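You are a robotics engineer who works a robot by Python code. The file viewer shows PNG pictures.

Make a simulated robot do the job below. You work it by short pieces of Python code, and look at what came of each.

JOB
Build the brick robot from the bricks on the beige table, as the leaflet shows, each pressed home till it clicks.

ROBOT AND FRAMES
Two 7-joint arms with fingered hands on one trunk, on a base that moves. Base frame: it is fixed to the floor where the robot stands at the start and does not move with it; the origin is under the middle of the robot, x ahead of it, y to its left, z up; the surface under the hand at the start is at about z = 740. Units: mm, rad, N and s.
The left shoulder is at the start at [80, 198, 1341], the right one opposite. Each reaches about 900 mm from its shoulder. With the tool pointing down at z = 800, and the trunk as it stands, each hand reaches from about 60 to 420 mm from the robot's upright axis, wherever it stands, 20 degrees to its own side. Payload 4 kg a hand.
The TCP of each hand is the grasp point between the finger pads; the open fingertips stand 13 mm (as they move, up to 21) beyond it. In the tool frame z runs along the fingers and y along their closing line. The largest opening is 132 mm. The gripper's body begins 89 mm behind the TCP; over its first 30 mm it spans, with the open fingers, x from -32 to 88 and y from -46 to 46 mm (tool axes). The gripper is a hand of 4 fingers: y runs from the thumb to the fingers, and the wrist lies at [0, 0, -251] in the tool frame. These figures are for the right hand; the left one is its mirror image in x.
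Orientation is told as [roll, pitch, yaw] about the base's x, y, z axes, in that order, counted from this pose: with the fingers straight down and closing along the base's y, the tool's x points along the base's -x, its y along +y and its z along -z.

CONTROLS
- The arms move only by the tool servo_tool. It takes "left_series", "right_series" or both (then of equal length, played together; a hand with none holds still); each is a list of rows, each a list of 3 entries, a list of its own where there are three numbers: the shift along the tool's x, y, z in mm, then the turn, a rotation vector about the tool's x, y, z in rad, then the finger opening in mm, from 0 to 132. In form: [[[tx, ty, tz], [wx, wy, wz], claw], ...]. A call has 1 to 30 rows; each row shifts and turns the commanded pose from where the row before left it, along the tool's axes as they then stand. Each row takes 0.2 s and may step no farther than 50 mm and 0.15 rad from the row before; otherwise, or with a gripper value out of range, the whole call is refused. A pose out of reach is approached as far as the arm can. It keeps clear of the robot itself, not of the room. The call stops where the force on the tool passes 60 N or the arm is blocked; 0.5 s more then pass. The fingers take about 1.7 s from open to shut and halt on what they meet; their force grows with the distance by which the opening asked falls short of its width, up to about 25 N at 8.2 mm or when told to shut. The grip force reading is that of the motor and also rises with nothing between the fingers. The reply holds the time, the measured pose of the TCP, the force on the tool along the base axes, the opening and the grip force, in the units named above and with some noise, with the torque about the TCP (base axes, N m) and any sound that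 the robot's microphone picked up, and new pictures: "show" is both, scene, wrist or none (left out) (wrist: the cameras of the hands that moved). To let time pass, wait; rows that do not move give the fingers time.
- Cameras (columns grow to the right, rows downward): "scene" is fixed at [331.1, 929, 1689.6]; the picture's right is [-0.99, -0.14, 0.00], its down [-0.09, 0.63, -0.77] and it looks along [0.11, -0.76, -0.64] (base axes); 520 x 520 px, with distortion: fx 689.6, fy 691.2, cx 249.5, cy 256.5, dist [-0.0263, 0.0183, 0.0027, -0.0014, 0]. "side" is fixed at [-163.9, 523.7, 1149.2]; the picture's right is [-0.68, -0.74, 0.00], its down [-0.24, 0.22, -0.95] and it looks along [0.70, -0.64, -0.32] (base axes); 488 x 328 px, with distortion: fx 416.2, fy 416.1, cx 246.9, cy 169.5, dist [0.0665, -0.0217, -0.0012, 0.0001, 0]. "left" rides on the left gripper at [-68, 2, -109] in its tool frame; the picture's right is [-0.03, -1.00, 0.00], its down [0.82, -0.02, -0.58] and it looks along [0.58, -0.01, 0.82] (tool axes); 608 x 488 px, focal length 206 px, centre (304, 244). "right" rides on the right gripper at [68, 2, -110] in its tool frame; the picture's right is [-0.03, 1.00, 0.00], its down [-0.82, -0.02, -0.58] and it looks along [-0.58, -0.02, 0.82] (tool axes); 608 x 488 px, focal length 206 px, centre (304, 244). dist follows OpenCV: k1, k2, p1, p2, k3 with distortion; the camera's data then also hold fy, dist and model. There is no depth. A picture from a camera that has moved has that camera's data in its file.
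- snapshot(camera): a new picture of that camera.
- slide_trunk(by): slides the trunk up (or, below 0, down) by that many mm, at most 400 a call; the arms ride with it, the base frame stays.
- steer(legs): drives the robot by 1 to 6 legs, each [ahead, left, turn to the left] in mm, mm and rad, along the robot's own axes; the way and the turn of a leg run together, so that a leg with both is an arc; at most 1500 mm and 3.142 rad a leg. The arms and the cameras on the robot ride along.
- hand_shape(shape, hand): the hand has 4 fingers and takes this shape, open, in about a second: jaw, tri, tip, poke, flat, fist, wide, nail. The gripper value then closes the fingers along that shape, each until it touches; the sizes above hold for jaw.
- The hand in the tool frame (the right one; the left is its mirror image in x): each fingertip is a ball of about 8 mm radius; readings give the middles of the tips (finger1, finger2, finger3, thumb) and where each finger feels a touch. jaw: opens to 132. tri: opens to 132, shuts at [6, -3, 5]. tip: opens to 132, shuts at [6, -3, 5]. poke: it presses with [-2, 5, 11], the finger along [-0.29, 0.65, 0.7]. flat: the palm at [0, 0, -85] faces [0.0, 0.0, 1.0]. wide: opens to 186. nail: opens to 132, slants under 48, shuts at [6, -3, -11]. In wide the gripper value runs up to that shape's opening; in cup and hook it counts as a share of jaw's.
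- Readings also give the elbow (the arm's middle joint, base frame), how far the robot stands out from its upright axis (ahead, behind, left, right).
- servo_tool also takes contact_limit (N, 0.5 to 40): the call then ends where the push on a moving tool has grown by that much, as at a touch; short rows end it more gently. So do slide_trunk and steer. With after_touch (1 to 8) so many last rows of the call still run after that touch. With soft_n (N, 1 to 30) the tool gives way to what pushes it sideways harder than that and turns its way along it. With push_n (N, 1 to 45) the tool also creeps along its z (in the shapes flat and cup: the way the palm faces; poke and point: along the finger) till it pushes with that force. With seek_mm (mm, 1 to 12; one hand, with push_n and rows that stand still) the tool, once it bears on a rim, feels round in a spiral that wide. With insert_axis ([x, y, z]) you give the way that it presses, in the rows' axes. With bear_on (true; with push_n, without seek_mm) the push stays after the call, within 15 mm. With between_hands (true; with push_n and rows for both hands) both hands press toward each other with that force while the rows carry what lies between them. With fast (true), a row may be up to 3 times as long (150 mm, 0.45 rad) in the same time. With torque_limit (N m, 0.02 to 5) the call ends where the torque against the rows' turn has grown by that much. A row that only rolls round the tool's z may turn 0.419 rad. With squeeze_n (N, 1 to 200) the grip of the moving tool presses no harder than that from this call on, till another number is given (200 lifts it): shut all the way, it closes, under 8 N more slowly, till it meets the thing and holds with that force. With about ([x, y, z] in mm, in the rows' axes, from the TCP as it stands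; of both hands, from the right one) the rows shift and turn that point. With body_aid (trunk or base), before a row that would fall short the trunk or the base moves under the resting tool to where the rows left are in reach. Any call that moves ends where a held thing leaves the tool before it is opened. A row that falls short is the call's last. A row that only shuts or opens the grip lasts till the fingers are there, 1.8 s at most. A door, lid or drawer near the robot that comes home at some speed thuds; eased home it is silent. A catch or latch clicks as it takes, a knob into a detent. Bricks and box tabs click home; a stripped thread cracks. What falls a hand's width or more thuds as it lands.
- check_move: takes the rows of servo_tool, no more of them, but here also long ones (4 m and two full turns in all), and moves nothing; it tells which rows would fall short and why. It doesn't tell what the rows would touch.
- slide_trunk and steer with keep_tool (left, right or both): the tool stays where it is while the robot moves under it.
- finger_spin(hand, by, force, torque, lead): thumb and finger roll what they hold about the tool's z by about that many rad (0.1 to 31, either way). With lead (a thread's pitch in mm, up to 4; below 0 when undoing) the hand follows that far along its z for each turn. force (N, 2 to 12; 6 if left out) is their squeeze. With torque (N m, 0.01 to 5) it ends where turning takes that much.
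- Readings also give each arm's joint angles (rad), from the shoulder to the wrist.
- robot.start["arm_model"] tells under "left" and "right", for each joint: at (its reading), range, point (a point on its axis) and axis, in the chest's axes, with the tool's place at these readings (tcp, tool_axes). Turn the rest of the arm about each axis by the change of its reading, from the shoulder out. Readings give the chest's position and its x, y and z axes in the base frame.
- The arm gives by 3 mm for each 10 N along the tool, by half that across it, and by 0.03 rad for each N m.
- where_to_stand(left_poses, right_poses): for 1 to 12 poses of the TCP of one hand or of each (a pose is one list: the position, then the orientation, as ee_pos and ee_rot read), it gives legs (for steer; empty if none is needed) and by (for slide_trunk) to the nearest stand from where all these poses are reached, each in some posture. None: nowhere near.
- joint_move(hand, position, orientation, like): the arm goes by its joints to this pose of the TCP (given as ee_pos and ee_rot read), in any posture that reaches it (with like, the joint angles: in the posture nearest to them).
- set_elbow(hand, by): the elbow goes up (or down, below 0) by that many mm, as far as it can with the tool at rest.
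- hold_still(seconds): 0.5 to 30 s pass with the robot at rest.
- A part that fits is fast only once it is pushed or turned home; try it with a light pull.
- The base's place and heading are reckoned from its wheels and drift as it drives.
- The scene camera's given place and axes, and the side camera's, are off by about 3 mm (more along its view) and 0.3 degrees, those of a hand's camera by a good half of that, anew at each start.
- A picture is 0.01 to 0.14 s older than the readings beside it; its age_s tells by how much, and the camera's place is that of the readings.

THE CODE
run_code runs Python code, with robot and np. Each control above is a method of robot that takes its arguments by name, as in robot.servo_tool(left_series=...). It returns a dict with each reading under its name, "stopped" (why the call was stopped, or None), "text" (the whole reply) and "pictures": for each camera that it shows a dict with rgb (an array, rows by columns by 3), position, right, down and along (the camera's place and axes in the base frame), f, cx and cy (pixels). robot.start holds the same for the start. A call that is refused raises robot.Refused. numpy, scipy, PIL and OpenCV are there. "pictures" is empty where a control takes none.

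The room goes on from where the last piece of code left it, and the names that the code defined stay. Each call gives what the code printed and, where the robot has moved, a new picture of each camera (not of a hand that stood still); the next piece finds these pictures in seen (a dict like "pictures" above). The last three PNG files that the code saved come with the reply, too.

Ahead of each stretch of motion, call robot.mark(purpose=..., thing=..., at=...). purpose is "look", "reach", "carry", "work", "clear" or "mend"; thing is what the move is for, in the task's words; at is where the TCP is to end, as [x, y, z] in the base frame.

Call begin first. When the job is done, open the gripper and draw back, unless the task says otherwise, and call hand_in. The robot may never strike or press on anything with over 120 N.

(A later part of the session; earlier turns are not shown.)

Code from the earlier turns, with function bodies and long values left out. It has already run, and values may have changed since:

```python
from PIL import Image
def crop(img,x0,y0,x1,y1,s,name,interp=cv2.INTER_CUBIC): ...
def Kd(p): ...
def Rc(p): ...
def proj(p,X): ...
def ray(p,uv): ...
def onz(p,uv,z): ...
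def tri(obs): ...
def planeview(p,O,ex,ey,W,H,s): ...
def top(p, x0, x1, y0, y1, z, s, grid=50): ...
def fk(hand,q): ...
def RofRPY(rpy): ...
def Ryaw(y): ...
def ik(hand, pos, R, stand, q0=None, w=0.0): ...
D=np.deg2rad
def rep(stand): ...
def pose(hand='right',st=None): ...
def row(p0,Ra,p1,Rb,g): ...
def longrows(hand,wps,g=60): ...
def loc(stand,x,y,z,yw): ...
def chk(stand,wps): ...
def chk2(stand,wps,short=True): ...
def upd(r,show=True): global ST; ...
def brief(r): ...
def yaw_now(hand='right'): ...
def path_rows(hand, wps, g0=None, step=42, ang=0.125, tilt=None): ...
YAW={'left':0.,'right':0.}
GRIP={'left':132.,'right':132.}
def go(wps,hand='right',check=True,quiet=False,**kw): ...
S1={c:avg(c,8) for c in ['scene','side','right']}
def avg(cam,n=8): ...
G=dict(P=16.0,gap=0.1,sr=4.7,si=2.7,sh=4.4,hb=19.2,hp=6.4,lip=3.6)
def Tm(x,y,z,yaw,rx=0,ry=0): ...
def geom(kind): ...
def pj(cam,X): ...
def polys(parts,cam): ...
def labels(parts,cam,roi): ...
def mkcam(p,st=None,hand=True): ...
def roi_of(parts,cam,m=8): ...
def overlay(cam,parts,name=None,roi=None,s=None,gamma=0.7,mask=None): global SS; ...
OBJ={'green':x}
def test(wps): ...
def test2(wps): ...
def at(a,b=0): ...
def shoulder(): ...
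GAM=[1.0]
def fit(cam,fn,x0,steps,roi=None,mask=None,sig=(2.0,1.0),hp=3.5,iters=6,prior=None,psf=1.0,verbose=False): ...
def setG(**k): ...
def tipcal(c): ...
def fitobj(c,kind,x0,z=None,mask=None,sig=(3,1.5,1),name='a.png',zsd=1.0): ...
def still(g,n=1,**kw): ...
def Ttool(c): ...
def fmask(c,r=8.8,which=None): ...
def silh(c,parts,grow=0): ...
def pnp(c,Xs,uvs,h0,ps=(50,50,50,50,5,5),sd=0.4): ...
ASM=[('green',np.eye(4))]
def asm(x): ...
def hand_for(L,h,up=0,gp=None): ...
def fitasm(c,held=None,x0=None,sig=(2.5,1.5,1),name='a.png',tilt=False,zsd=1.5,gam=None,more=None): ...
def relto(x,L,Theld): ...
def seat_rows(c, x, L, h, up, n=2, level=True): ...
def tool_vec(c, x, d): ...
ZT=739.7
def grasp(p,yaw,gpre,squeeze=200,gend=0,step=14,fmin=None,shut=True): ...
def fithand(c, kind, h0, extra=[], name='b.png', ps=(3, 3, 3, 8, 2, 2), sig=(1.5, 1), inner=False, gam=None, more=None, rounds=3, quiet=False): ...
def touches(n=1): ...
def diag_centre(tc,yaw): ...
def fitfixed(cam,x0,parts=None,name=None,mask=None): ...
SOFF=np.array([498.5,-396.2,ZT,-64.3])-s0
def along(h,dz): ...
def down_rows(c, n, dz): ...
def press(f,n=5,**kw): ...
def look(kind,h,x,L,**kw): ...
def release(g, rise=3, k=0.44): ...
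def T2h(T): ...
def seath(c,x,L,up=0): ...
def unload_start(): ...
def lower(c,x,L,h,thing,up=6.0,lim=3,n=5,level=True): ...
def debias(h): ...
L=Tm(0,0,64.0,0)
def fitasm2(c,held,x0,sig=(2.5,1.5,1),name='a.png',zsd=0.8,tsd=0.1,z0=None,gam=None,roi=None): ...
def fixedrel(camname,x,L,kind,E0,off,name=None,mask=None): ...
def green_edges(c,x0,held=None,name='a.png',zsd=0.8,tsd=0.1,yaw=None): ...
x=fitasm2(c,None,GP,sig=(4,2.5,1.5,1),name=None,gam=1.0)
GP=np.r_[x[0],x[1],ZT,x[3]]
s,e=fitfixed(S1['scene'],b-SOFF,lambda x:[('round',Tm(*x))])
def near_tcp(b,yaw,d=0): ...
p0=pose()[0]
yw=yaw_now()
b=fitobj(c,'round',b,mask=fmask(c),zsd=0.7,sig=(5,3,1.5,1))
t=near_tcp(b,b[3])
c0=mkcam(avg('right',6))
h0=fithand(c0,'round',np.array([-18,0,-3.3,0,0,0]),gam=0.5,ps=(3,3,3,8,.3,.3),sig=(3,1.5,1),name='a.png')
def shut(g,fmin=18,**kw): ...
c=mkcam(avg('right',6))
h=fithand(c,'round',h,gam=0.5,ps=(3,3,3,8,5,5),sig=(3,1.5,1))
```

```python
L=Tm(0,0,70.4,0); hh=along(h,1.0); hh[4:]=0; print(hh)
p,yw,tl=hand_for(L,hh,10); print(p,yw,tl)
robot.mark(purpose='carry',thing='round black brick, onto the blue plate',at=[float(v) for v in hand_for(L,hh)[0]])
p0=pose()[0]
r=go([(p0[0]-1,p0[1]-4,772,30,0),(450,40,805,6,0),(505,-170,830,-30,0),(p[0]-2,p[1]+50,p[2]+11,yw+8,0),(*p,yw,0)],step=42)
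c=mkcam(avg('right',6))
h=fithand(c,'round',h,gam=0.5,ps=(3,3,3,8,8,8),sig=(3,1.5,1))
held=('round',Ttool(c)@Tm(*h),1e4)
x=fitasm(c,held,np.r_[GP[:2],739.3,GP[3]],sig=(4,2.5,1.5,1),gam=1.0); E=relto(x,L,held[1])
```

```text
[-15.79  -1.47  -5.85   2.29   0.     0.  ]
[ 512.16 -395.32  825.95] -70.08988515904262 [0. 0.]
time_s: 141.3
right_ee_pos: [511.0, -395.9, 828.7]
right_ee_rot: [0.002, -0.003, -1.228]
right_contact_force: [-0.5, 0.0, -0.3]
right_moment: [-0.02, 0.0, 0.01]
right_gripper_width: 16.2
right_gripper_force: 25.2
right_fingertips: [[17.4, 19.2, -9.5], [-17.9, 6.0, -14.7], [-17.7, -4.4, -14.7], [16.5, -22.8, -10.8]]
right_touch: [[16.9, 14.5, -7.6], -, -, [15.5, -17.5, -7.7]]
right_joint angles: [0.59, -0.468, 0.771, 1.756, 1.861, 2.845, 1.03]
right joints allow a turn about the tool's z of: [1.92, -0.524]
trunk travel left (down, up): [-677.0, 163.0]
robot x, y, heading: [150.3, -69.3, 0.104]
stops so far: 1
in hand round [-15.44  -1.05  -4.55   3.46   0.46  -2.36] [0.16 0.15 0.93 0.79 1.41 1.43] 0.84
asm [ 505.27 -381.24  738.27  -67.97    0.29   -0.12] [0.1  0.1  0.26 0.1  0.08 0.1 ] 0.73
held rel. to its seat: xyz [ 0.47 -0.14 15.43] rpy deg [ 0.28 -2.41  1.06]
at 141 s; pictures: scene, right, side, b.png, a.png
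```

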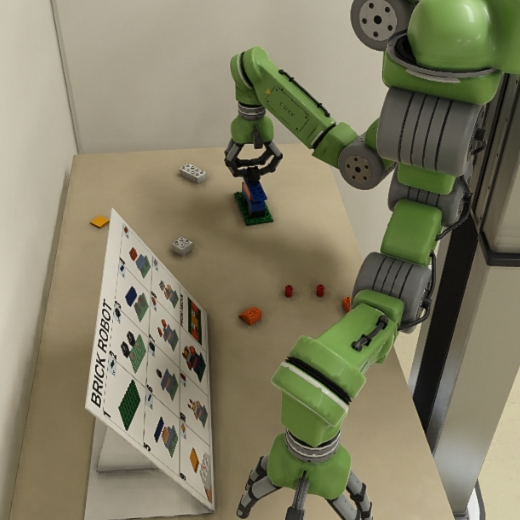

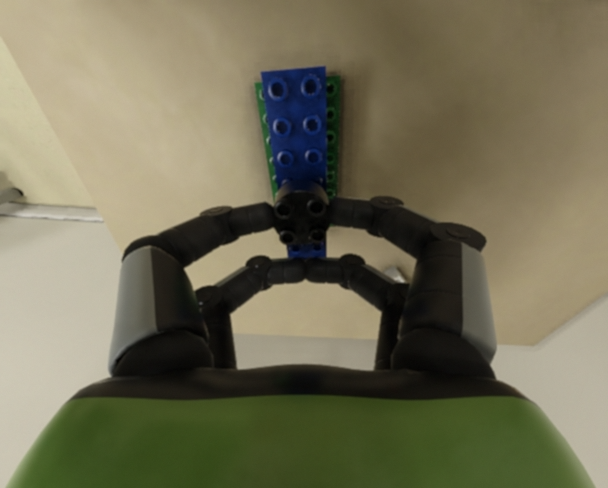

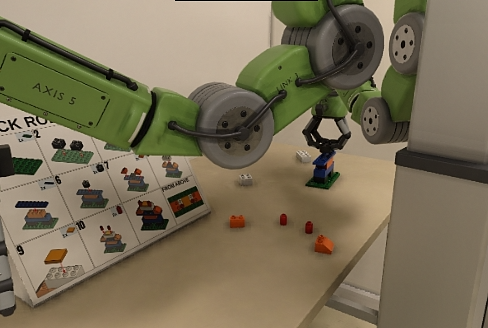

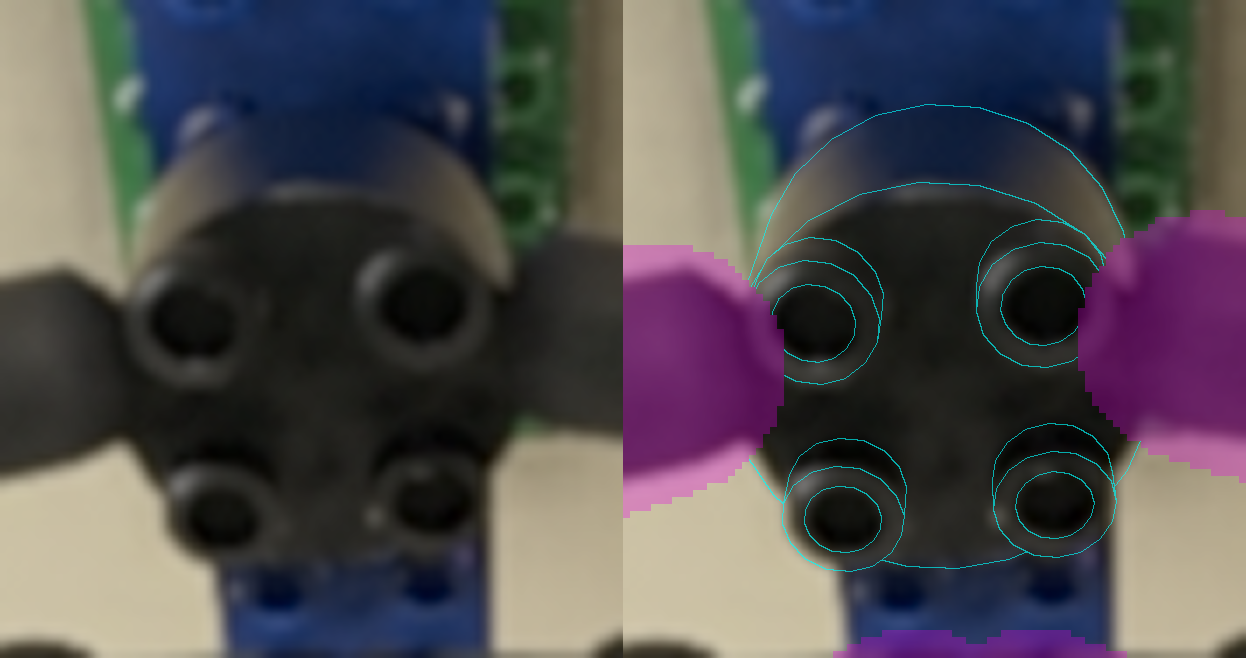

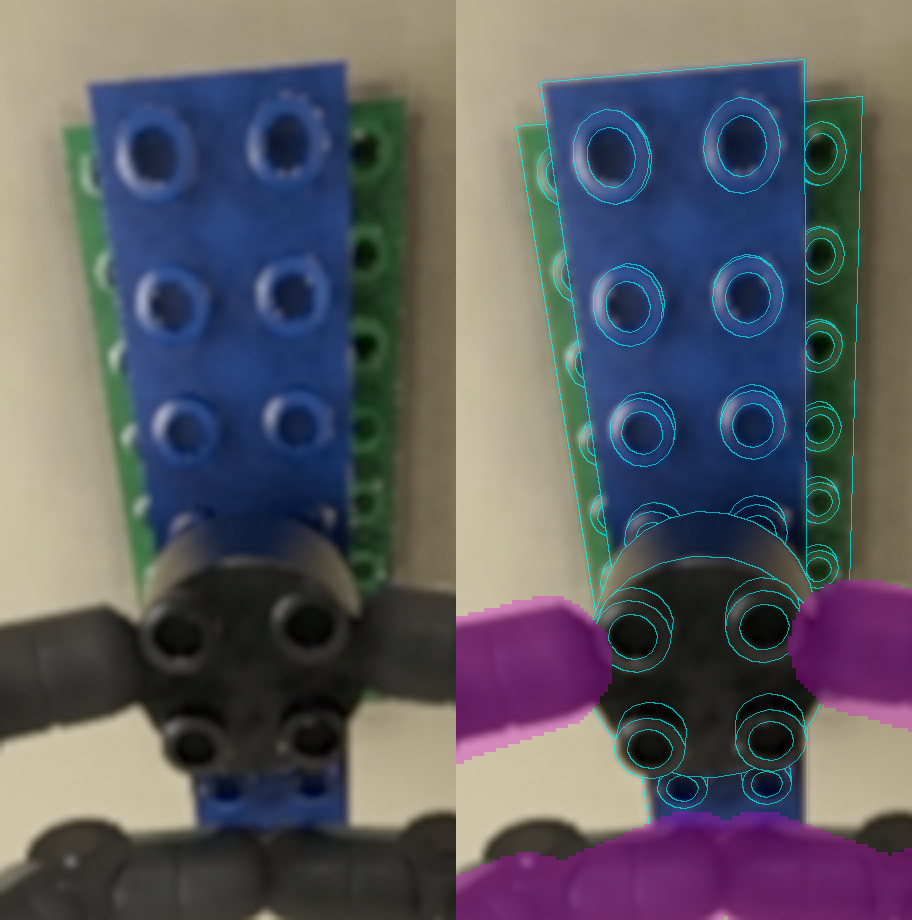

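```python
for cc,hh0 in [(c0,h0),(c,np.array([-15.8,-1.4,-5.7,2.5,0,0]))]:
    T=Ttool(cc)@Tm(*hh0); topm=silh(cc,[('tile',T@Tm(0,0,12.8,0))],0)|silh(cc,[('round',T)],-2)&(np.arange(488)[:,None]>pj(cc,(T@[-15.9,0,19.2,1])[:3])[1]-2)
    for ts in [0.3,8]:
        h1=fithand(cc,'round',hh0,gam=0.5,ps=(3,3,4,8,ts,ts),inner=True,more=topm,name='b.png')
```

```text
in hand round [-17.1    1.21  -5.75  -0.07  -0.03  -0.15] [0.09 0.09 0.59 0.43 0.29 0.29] 0.57
in hand round [-15.59   1.24  -6.26  -0.12   0.12  -3.15] [0.13 0.14 0.61 0.57 1.48 1.33] 0.56
in hand round [-17.28  -1.18  -2.99   3.53   0.05  -0.07] [0.1  0.1  0.77 0.46 0.29 0.3 ] 0.66
in hand round [-13.79  -0.38  -5.75   3.9    1.81  -4.8 ] [0.15 0.14 0.88 0.57 1.4  1.59] 0.64
at 141 s; pictures: b.png
```

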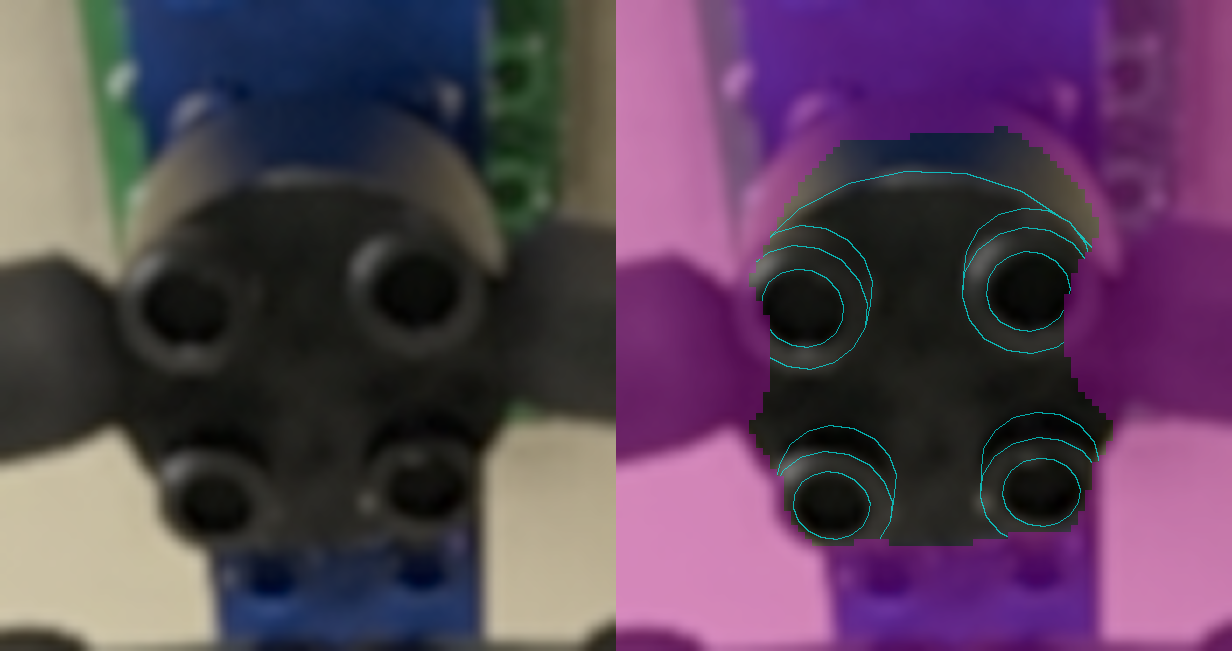

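```python
h=np.array([-15.7,-1.1,-5.0,3.3,0.3,-1.0])
r=lower(c,x,L,h,'round black brick, press onto the blue plate',n=6)
c=mkcam(avg('right',6))
h1=fithand(c,'round',h,gam=0.5,ps=(3,3,3,8,1,1))
held=('round',Ttool(c)@Tm(*h1),1e4)
x=fitasm(c,held,x,gam=1.0,name=None); E=relto(x,L,held[1]); E=relto(x,L,Ttool(c)@Tm(*h))
```

```text
correction [ 0.21 -0.04  8.99] [ 0.   -0.    0.91]
time_s: 142.7
right_ee_pos: [511.2, -394.9, 818.7]
right_ee_rot: [0.0, -0.001, -1.239]
right_contact_force: [0.1, -0.4, 0.2]
right_moment: [0.03, 0.01, -0.02]
right_gripper_width: 16.2
right_gripper_force: 24.9
right_fingertips: [[17.4, 19.2, -9.5], [-17.9, 6.0, -14.7], [-17.7, -4.4, -14.7], [16.5, -22.8, -10.8]]
right_touch: [[17.0, 15.2, -7.2], -, -, [15.8, -16.7, -8.1]]
right_joint angles: [0.586, -0.442, 0.7, 1.773, 1.948, 2.751, 1.126]
right joints allow a turn about the tool's z of: [1.92, -2.443]
trunk travel left (down, up): [-681.0, 159.0]
robot x, y, heading: [150.3, -69.3, 0.104]
stops so far: 1
stopped in row 5 (right hand): the force on the tool changed by as much as was asked; the commanded pose now lies on the row's line, as far along as the tool got
in hand round [-16.6   -1.25  -3.15   3.53   0.09  -1.25] [0.14 0.13 0.82 0.63 0.77 0.77] 0.85
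asm [ 504.95 -380.29  738.92  -67.85    0.28   -0.07] [0.1  0.09 0.2  0.1  0.08 0.09] 0.72
held rel. to its seat: xyz [-0.66  0.31  6.22] rpy deg [-0.19 -1.24  0.4 ]
held rel. to its seat: xyz [0.24 0.4  4.37] rpy deg [ 0.02 -0.99  0.16]
at 143 s; pictures: scene, right, side, b.png
```

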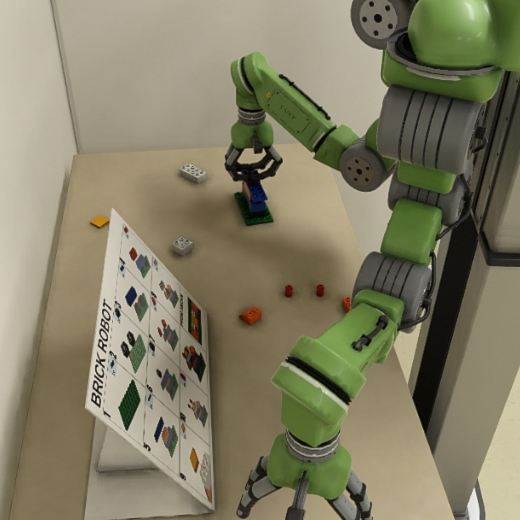

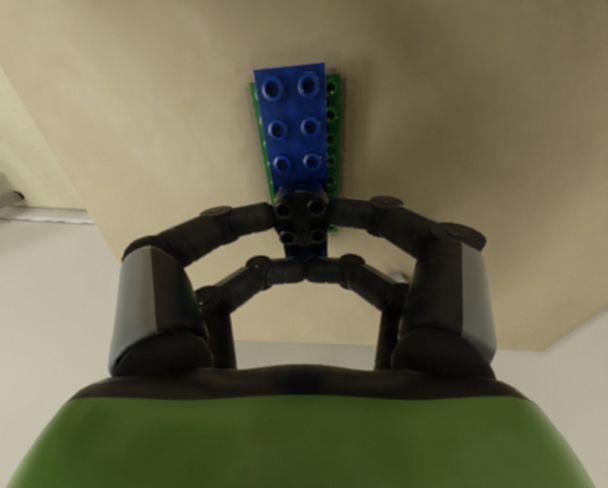

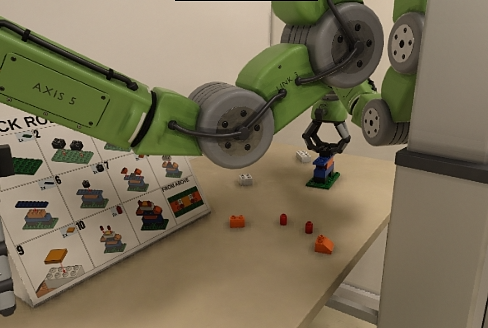

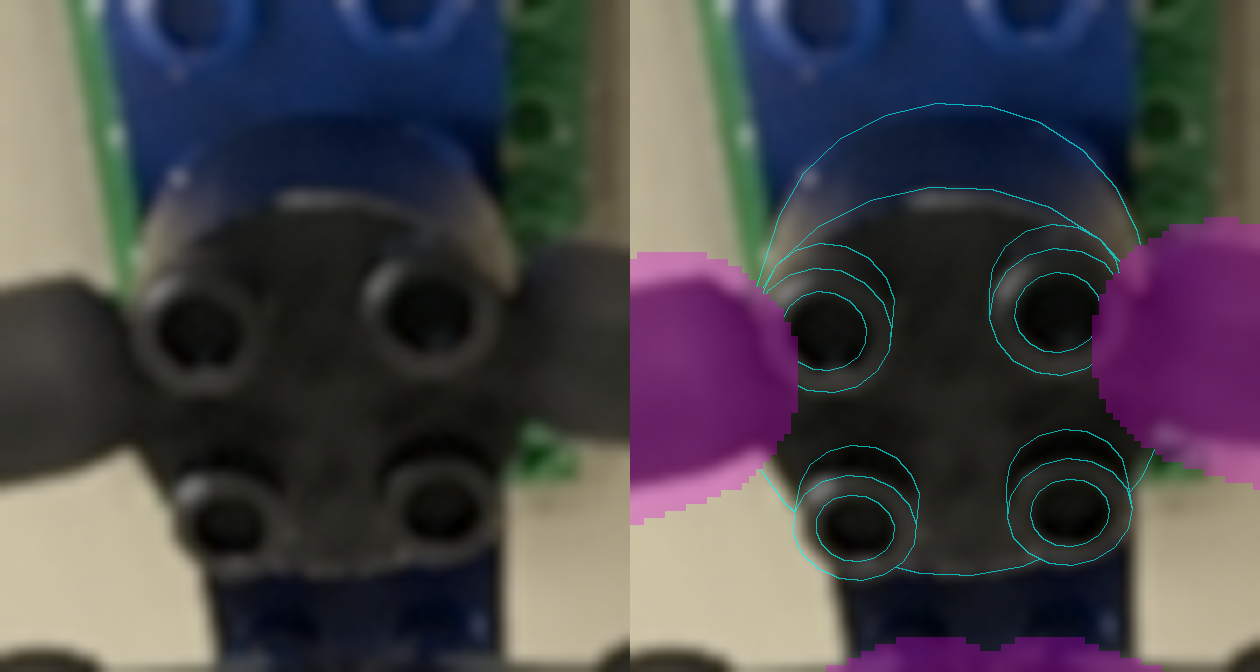

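```python
def pressrows(c,lim,**kw):
    n=int(np.ceil((lim*0.46+6)/3))
    return upd(robot.servo_tool(right_series=down_rows(c,2,1.0)+down_rows(c,n,3.0),contact_limit=lim,**kw))
r=pressrows(c,22)
c=mkcam(avg('right',6))
h1=fithand(c,'round',h,gam=0.5,ps=(3,3,3,8,3,3),sig=(2.5,1.5,1))
held=('round',Ttool(c)@Tm(*h1),1e4)
x=fitasm(c,held,x,gam=1.0,name=None); E=relto(x,L,held[1]); E=relto(x,L,Ttool(c)@Tm(*h))
```

```text
time_s: 144.8
right_ee_pos: [512.6, -396.3, 813.8]
right_ee_rot: [0.008, 0.004, -1.234]
right_contact_force: [0.8, -0.6, 5.0]
right_moment: [0.05, 0.04, 0.02]
right_gripper_width: 15.1
right_gripper_force: 25.1
right_fingertips: [[17.2, 19.1, -11.4], [-17.9, 6.0, -14.7], [-17.7, -4.4, -14.7], [18.4, -22.1, -11.3]]
right_touch: [[18.2, 13.2, -8.6], -, -, [18.5, -17.6, -8.5]]
right_joint angles: [0.595, -0.433, 0.675, 1.77, 2.014, 2.686, 1.178]
right joints allow a turn about the tool's z of: [1.92, -2.618]
trunk travel left (down, up): [-684.0, 156.0]
robot x, y, heading: [150.4, -69.3, 0.104]
heard: click
stops so far: 1
stopped in row 8 (right hand): the force on the tool changed by as much as was asked; the commanded pose now lies on the row's line, as far along as the tool got
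in hand round [-16.47  -1.7   -3.27   1.11   0.03  -1.53] [0.14 0.13 0.85 0.7  1.16 1.12] 0.86
asm [ 505.72 -380.84  738.79  -69.31    0.23   -0.02] [0.08 0.09 0.18 0.08 0.06 0.08] 0.71
held rel. to its seat: xyz [ 0.4  -0.02  1.39] rpy deg [ 0.26 -1.29 -0.28]
held rel. to its seat: xyz [ 1.18  0.58 -0.34] rpy deg [ 0.54 -0.77  1.9 ]
at 145 s; pictures: scene, right, side, b.png
```

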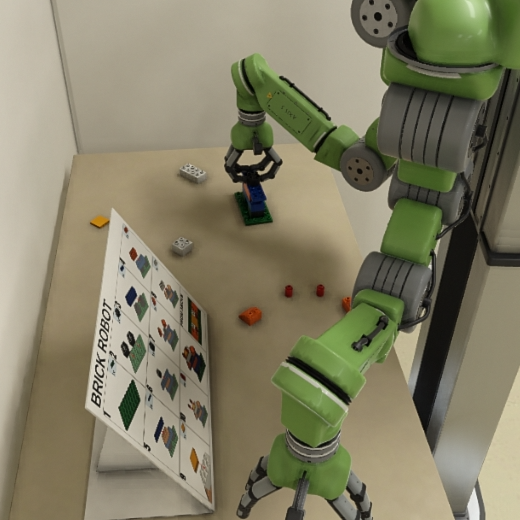

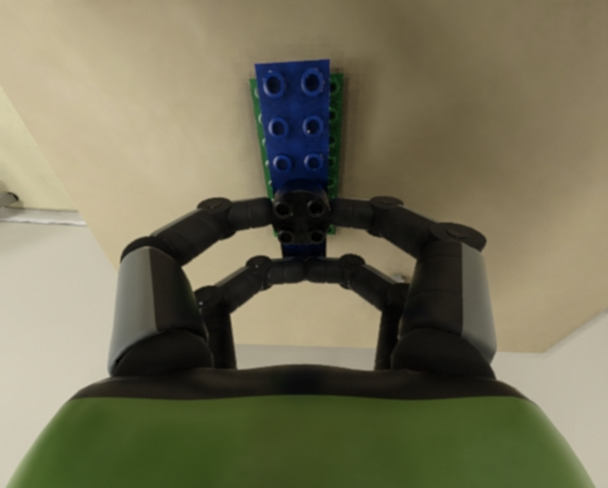

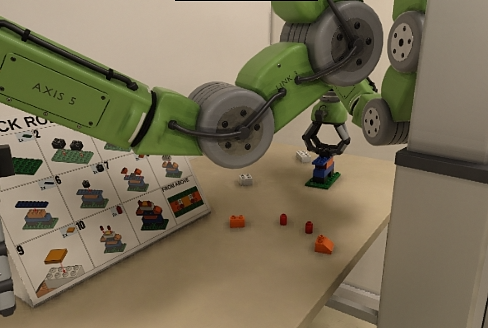

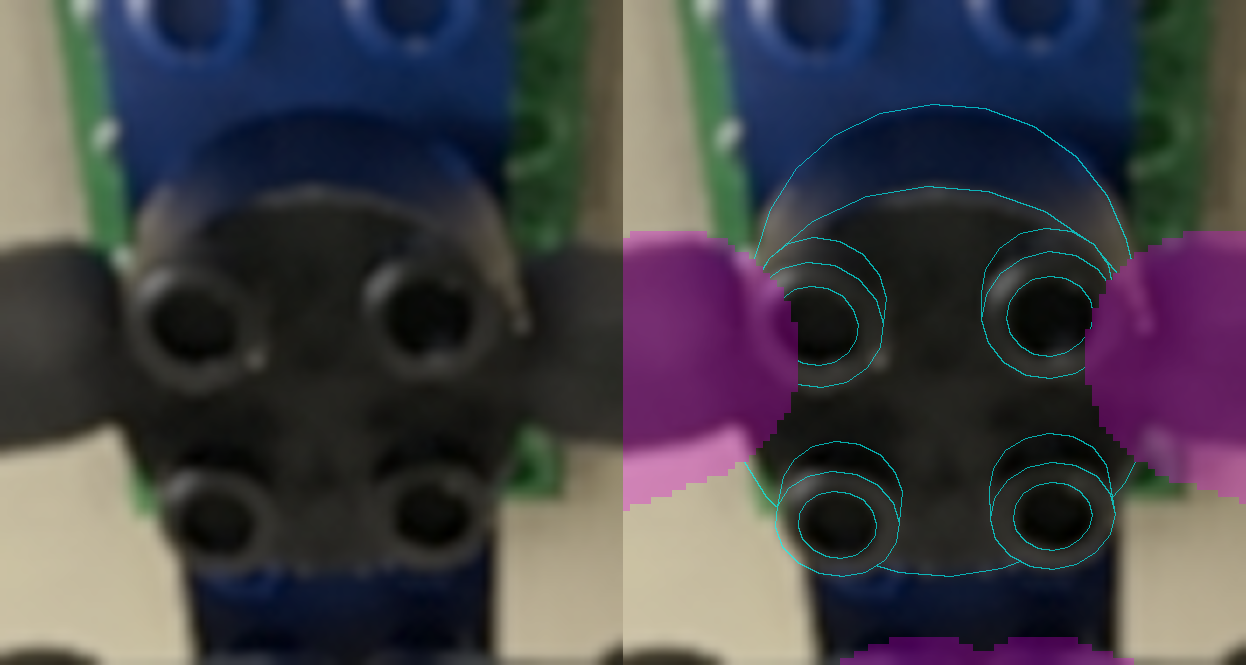

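```python
ASM.append(('round',L)); GP=np.r_[x[0],x[1],ZT,x[3]]
robot.mark(purpose='clear',thing='round black brick',at=[512,-396,855])
r=release(44,rise=2)
r=upd(robot.slide_trunk(by=40),False)
cAsm=c=mkcam(avg('right',4)); x=fitasm(c,None,np.r_[GP[:2],739,GP[3]],sig=(4,2.5,1.5,1),name='b.png',gam=1.0,tilt=True); GP=np.r_[x[0],x[1],ZT,x[3]]
s,e=fitfixed(S1['scene'],np.array([461,-19,740,-37])-SOFF,lambda x:[('slope',Tm(*x))]); print(s+SOFF,e); b=s+SOFF
s,e=fitfixed(S1['scene'],np.array([266,-72,740,-70])-SOFF,lambda x:[('slope',Tm(*x))],name='c.png'); print(s+SOFF,e); OBJ['slope2']=s+SOFF
t=near_tcp(b,b[3],-4.5)
robot.mark(purpose='reach',thing='first orange slope',at=[float(t[0]),float(t[1]),740])
p0=pose()[0]; yw=yaw_now(); YAW['right']=yw
r=go([(p0[0]+6,p0[1]+60,p0[2]-2,yw+5,46),(510,-200,825,-52,46),(t[0]+6,t[1]-35,785,b[3]-2,46),(t[0],t[1],772,b[3],46)],step=40)
c=mkcam(avg('right',6))
x0=np.r_[b[:2],739.4,b[3],5.0]
xx,sd,e=fit(c,lambda x:setG(lip=x[4])+[('slope',Tm(*x[:4]))],x0,[.3,.3,.6,.6,.8],sig=(5,3,1.5,1),psf=.85,mask=fmask(c),prior=(x0,[30,30,0.7,20,5]));print(xx,sd,e)
overlay(c,[('slope',Tm(*xx[:4]))],'a.png');
```

```text
time_s: 147.4
right_ee_pos: [510.9, -396.7, 815.1]
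right_ee_rot: [0.008, 0.002, -1.236]
right_contact_force: [-0.6, -0.5, 0.7]
right_moment: [0.02, 0.01, -0.04]
right_gripper_width: 43.3
right_gripper_force: 0.1
right_fingertips: [[18.0, 29.6, -10.8], [-18.2, 30.3, -11.2], [-17.6, -28.6, -11.2], [17.9, -30.1, -10.4]]
right_joint angles: [0.593, -0.459, 0.714, 1.754, 2.019, 2.676, 1.187]
right joints allow a turn about the tool's z of: [1.92, -2.269]
trunk travel left (down, up): [-684.0, 156.0]
robot x, y, heading: [150.3, -69.3, 0.104]
stops so far: 1
asm [ 503.65 -380.38  737.94  -69.71    0.35   -0.23] [0.09 0.11 0.17 0.07 0.08 0.11] 0.63
[460.8  -17.67 740.   -44.72] 0.7383845519468775
[265.26 -67.59 740.   -62.61] 0.8570829973585449
time_s: 151.1
right_ee_pos: [471.7, -24.3, 770.6]
right_ee_rot: [-0.01, -0.004, -0.79]
right_contact_force: [0.1, 0.8, 0.9]
right_moment: [-0.01, 0.01, 0.04]
right_gripper_width: 44.8
right_gripper_force: 0.1
right_fingertips: [[18.4, 30.5, -10.8], [-18.4, 31.6, -10.0], [-18.2, -31.2, -10.6], [18.6, -30.6, -10.6]]
right_joint angles: [-0.707, -0.192, 0.272, 1.735, 2.295, 2.302, 2.323]
right joints allow a turn about the tool's z of: [0.698, -5.411]
trunk travel left (down, up): [-724.0, 116.0]
robot x, y, heading: [150.3, -69.3, 0.104]
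stops so far: 1
[461.61 -17.56 738.76 -38.06   5.26] [0.16 0.18 0.5  0.45 0.48] 0.5752309230703002
at 151 s; pictures: scene, right, left, side, b.png, c.png, a.png
```

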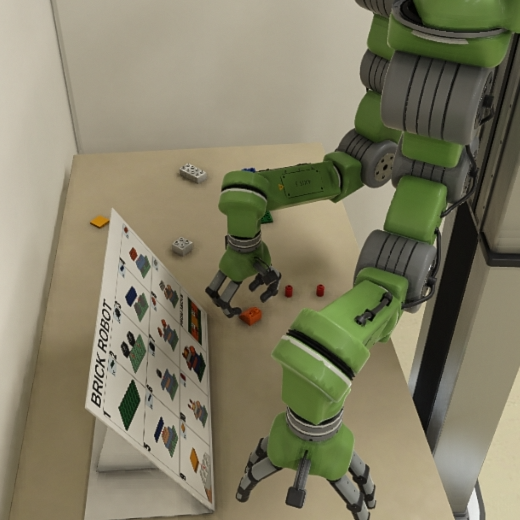

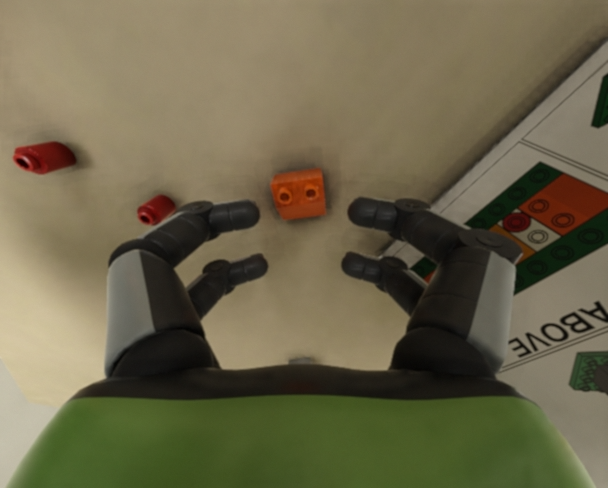

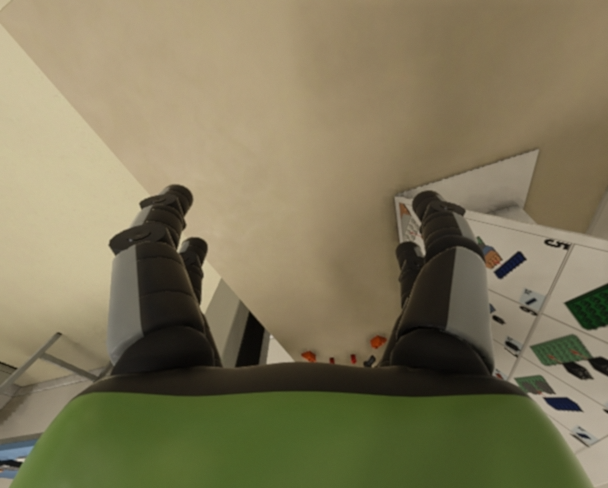

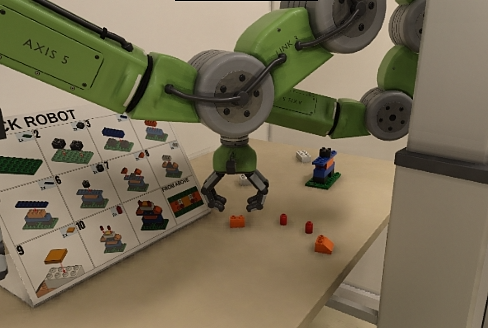

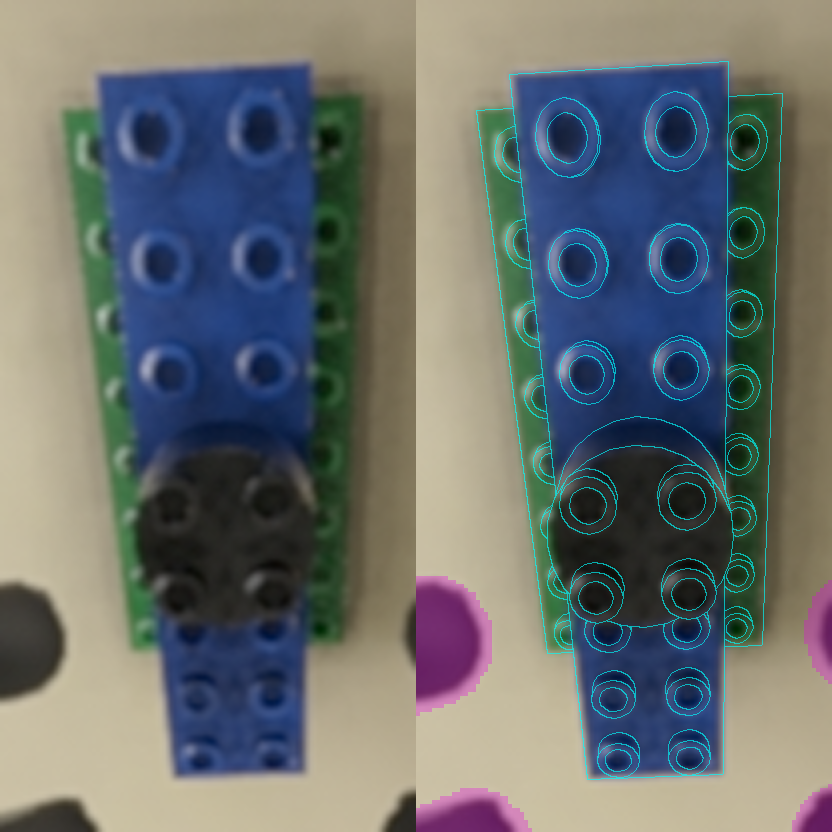

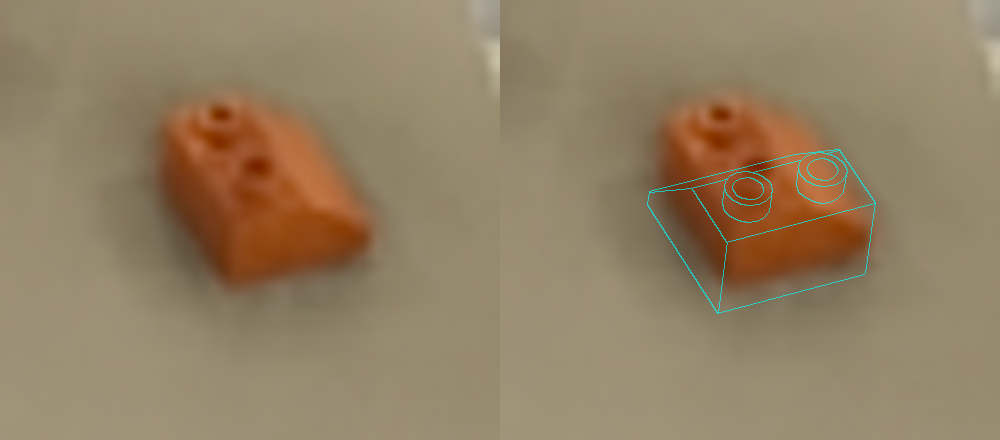

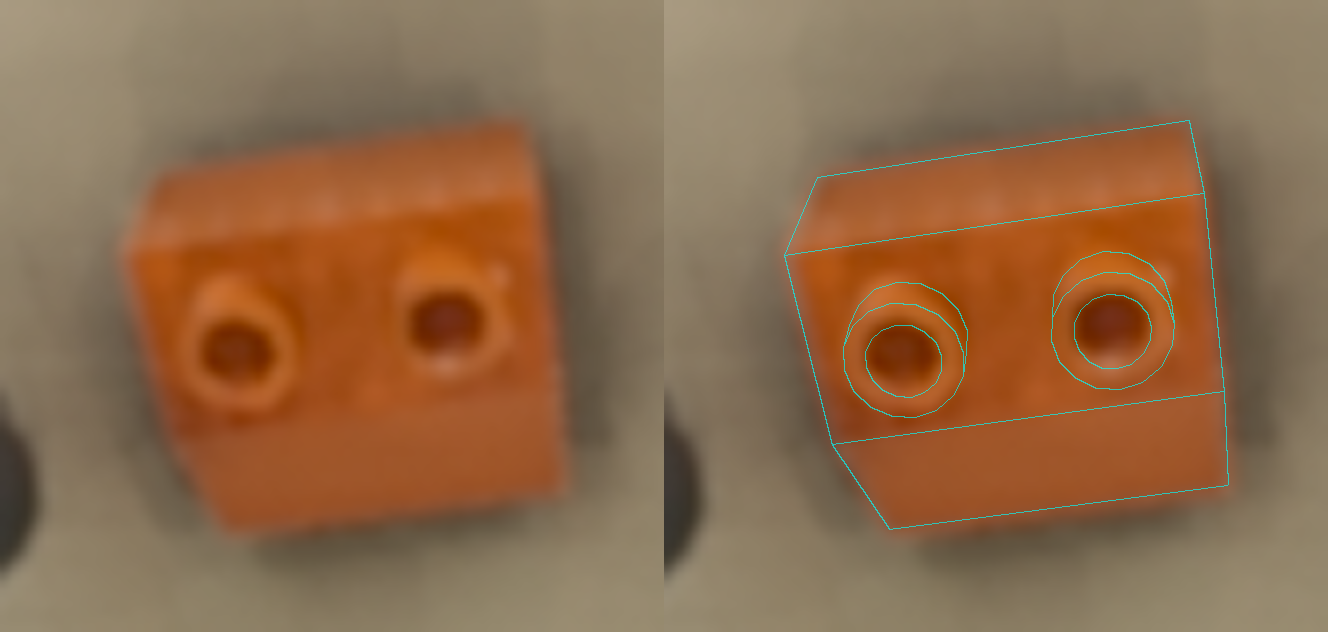

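```python
GAM[0]=1.0
x0=np.r_[xx[:2],739.4,xx[3],6.0,0.0]
xx,sd,e=fit(c,lambda x:setG(lip=x[4],gap=x[5])+[('slope',Tm(*x[:4]))],x0,[.3,.3,1,.6,1.5,.4],sig=(1.5,1,1),psf=.85,mask=fmask(c),prior=(x0,[30,30,0.7,20,5,1]));print(xx,sd,e)
overlay(c,[('slope',Tm(*xx[:4]))],'a.png'); G['gap']=0.1; GAM[0]=2.2
Image.fromarray(top(c,400,620,-110,110,740,4,grid=20)).save('b.png')
s,e=fitfixed(S1['scene'],np.array([266,-72,740,205])-SOFF,lambda x:[('slope',Tm(*x))],name='c.png'); print(s+SOFF,e); OBJ['slope2']=s+SOFF
OBJ['red2']=fitobj(c,'red',[330,-105,0],mask=fmask(c),name=None,sig=(5,3,1.5,1))
OBJ['red1']=fitobj(c,'red',[393,-94,0],mask=fmask(c),name=None,sig=(5,3,1.5,1))
```

```text
[461.16 -17.1  739.43 -38.09   6.87   0.38] [0.17 0.2  0.58 0.49 0.59 0.12] 0.6126251528041792
[264.48 -72.23 740.   207.53] 0.686863905218579
red [ 331.32 -103.4   738.79    0.  ] [0.25 0.32 0.33 0.01] 0.47 in tool [  42.75 -155.07   33.19] dyaw 45.27
red [393.7  -92.36 739.08  -0.  ] [0.18 0.57 0.6  0.01] 0.5 in tool [   6.68 -102.99   32.53] dyaw 45.27
at 151 s; pictures: a.png, b.png, c.png
```

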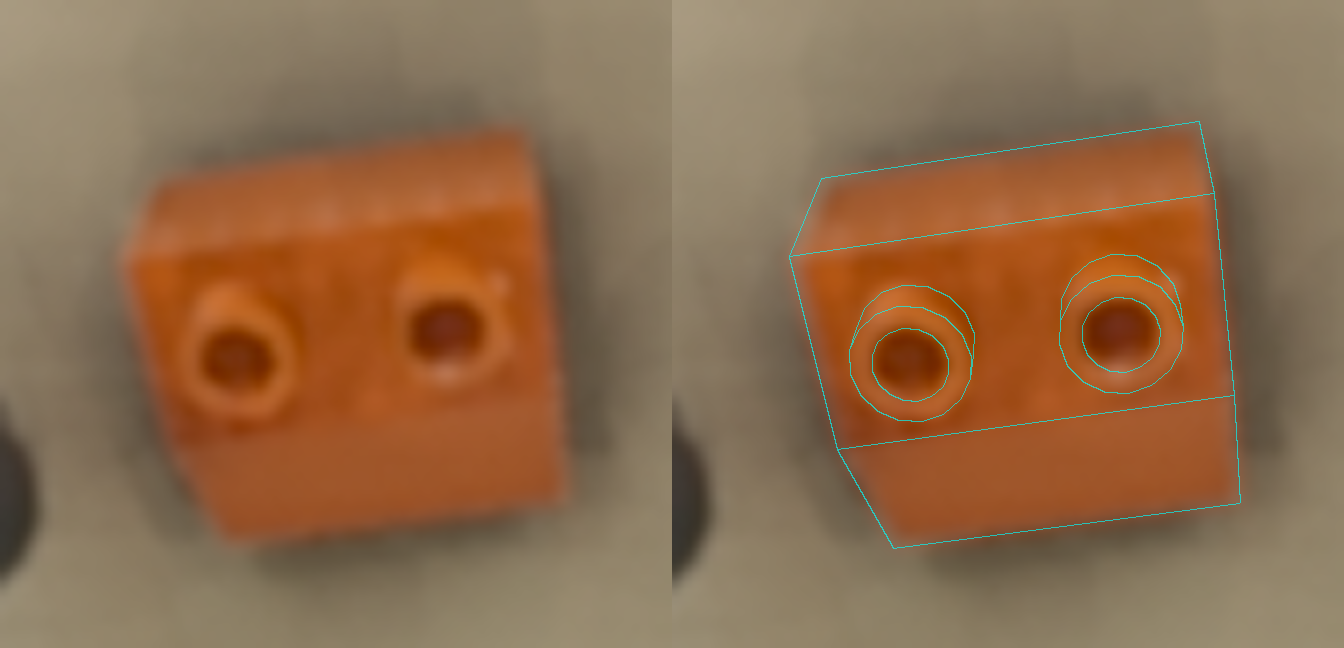

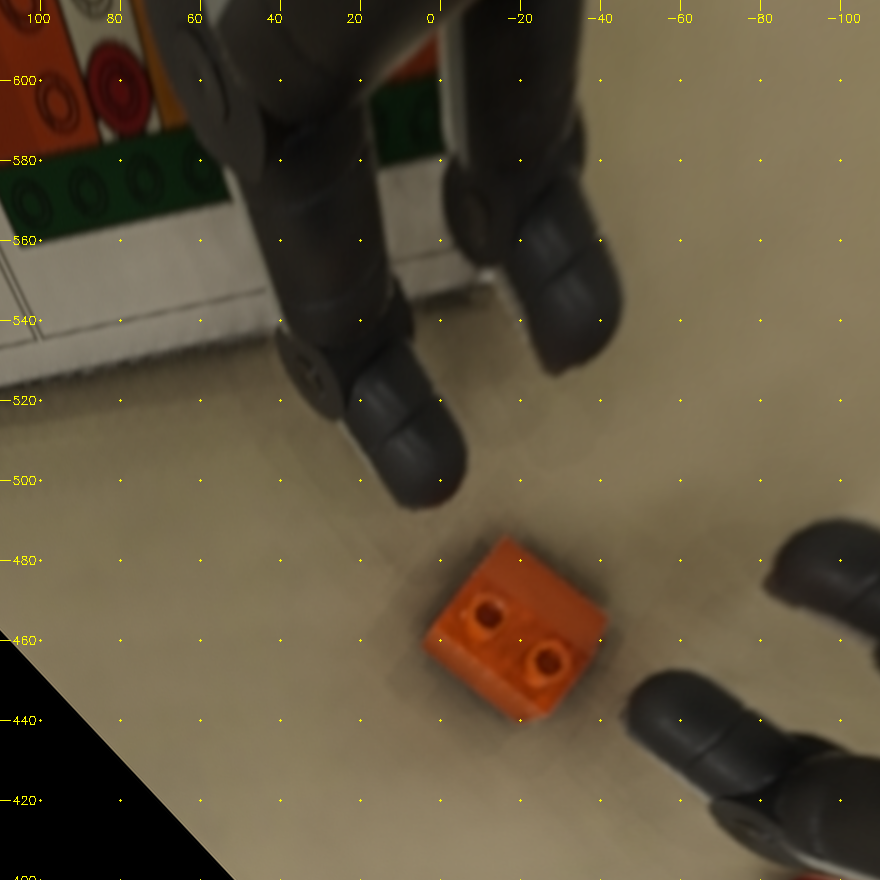

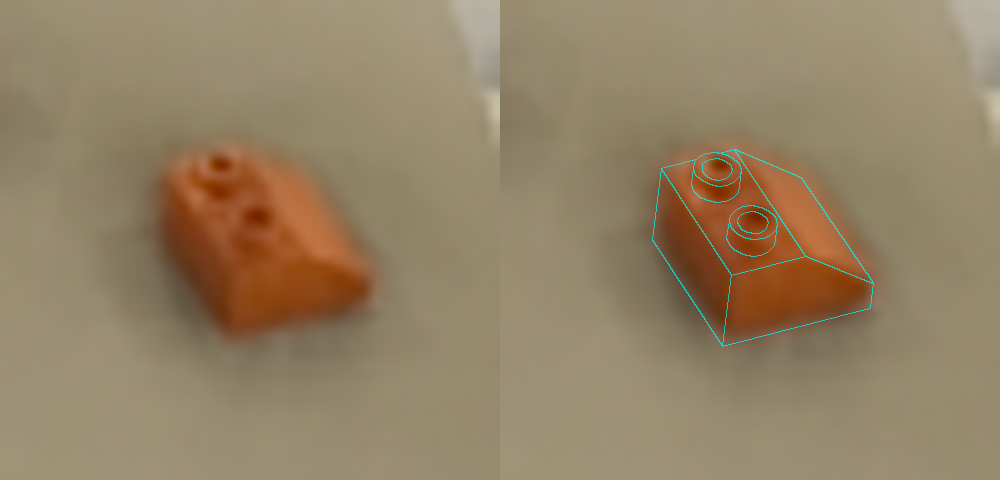

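```python
G['lip']=6.4
b=xx[:4]; t=near_tcp(b,b[3],-4)
r=grasp([t[0],t[1],739.4+0.5],b[3],40,shut=False)
c0=mkcam(avg('right',6)); h0=fithand(c0,'slope',np.array([-14,0,-1,0,0,0]),gam=1.0,ps=(3,3,3,8,.3,.3),sig=(3,1.5,1),name='a.png')
r=shut(0)
c=mkcam(avg('right',6)); h=fithand(c,'slope',h0,gam=1.0,ps=(3,3,3,8,5,5),sig=(3,1.5,1))
```

```text
time_s: 152.3
right_ee_pos: [472.0, -28.6, 741.1]
right_ee_rot: [0.005, 0.007, -0.661]
right_contact_force: [0.4, 0.2, -0.2]
right_moment: [0.03, -0.01, -0.02]
right_gripper_width: 39.8
right_gripper_force: 0.1
right_fingertips: [[17.8, 27.6, -10.3], [-17.9, 28.2, -10.8], [-17.8, -27.6, -11.0], [17.9, -28.4, -11.1]]
right_joint angles: [-0.689, -0.182, 0.208, 1.698, 2.416, 2.129, 2.288]
right joints allow a turn about the tool's z of: [0.698, -5.411]
trunk travel left (down, up): [-724.0, 116.0]
robot x, y, heading: [150.3, -69.3, 0.104]
stops so far: 1
in hand slope [-14.9    0.94  -1.39   0.15  -0.01  -0.51] [0.07 0.07 0.35 0.35 0.26 0.22] 0.57
time_s: 154.6
right_ee_pos: [471.8, -28.5, 741.3]
right_ee_rot: [0.007, 0.009, -0.661]
right_contact_force: [0.8, -0.4, -0.3]
right_mean force: [-0.36, -0.48, 0.45]
right_moment: [0.0, 0.02, 0.02]
right_gripper_width: 11.4
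right_gripper_force: 24.9
right_fingertips: [[18.2, 21.1, -11.0], [-18.6, 6.6, -11.3], [-18.3, -6.5, -11.3], [17.9, -19.8, -11.2]]
right_touch: [[18.2, 16.9, -8.7], -, -, [18.0, -15.1, -10.9]]
right_joint angles: [-0.691, -0.183, 0.208, 1.698, 2.416, 2.129, 2.29]
trunk travel left (down, up): [-724.0, 116.0]
robot x, y, heading: [150.3, -69.3, 0.104]
stops so far: 1
in hand slope [-13.47   0.46  -3.14   0.04  -0.48  -6.49] [0.11 0.15 0.51 0.47 0.94 0.48] 0.79
at 155 s; pictures: scene, right, side, a.png, b.png
```

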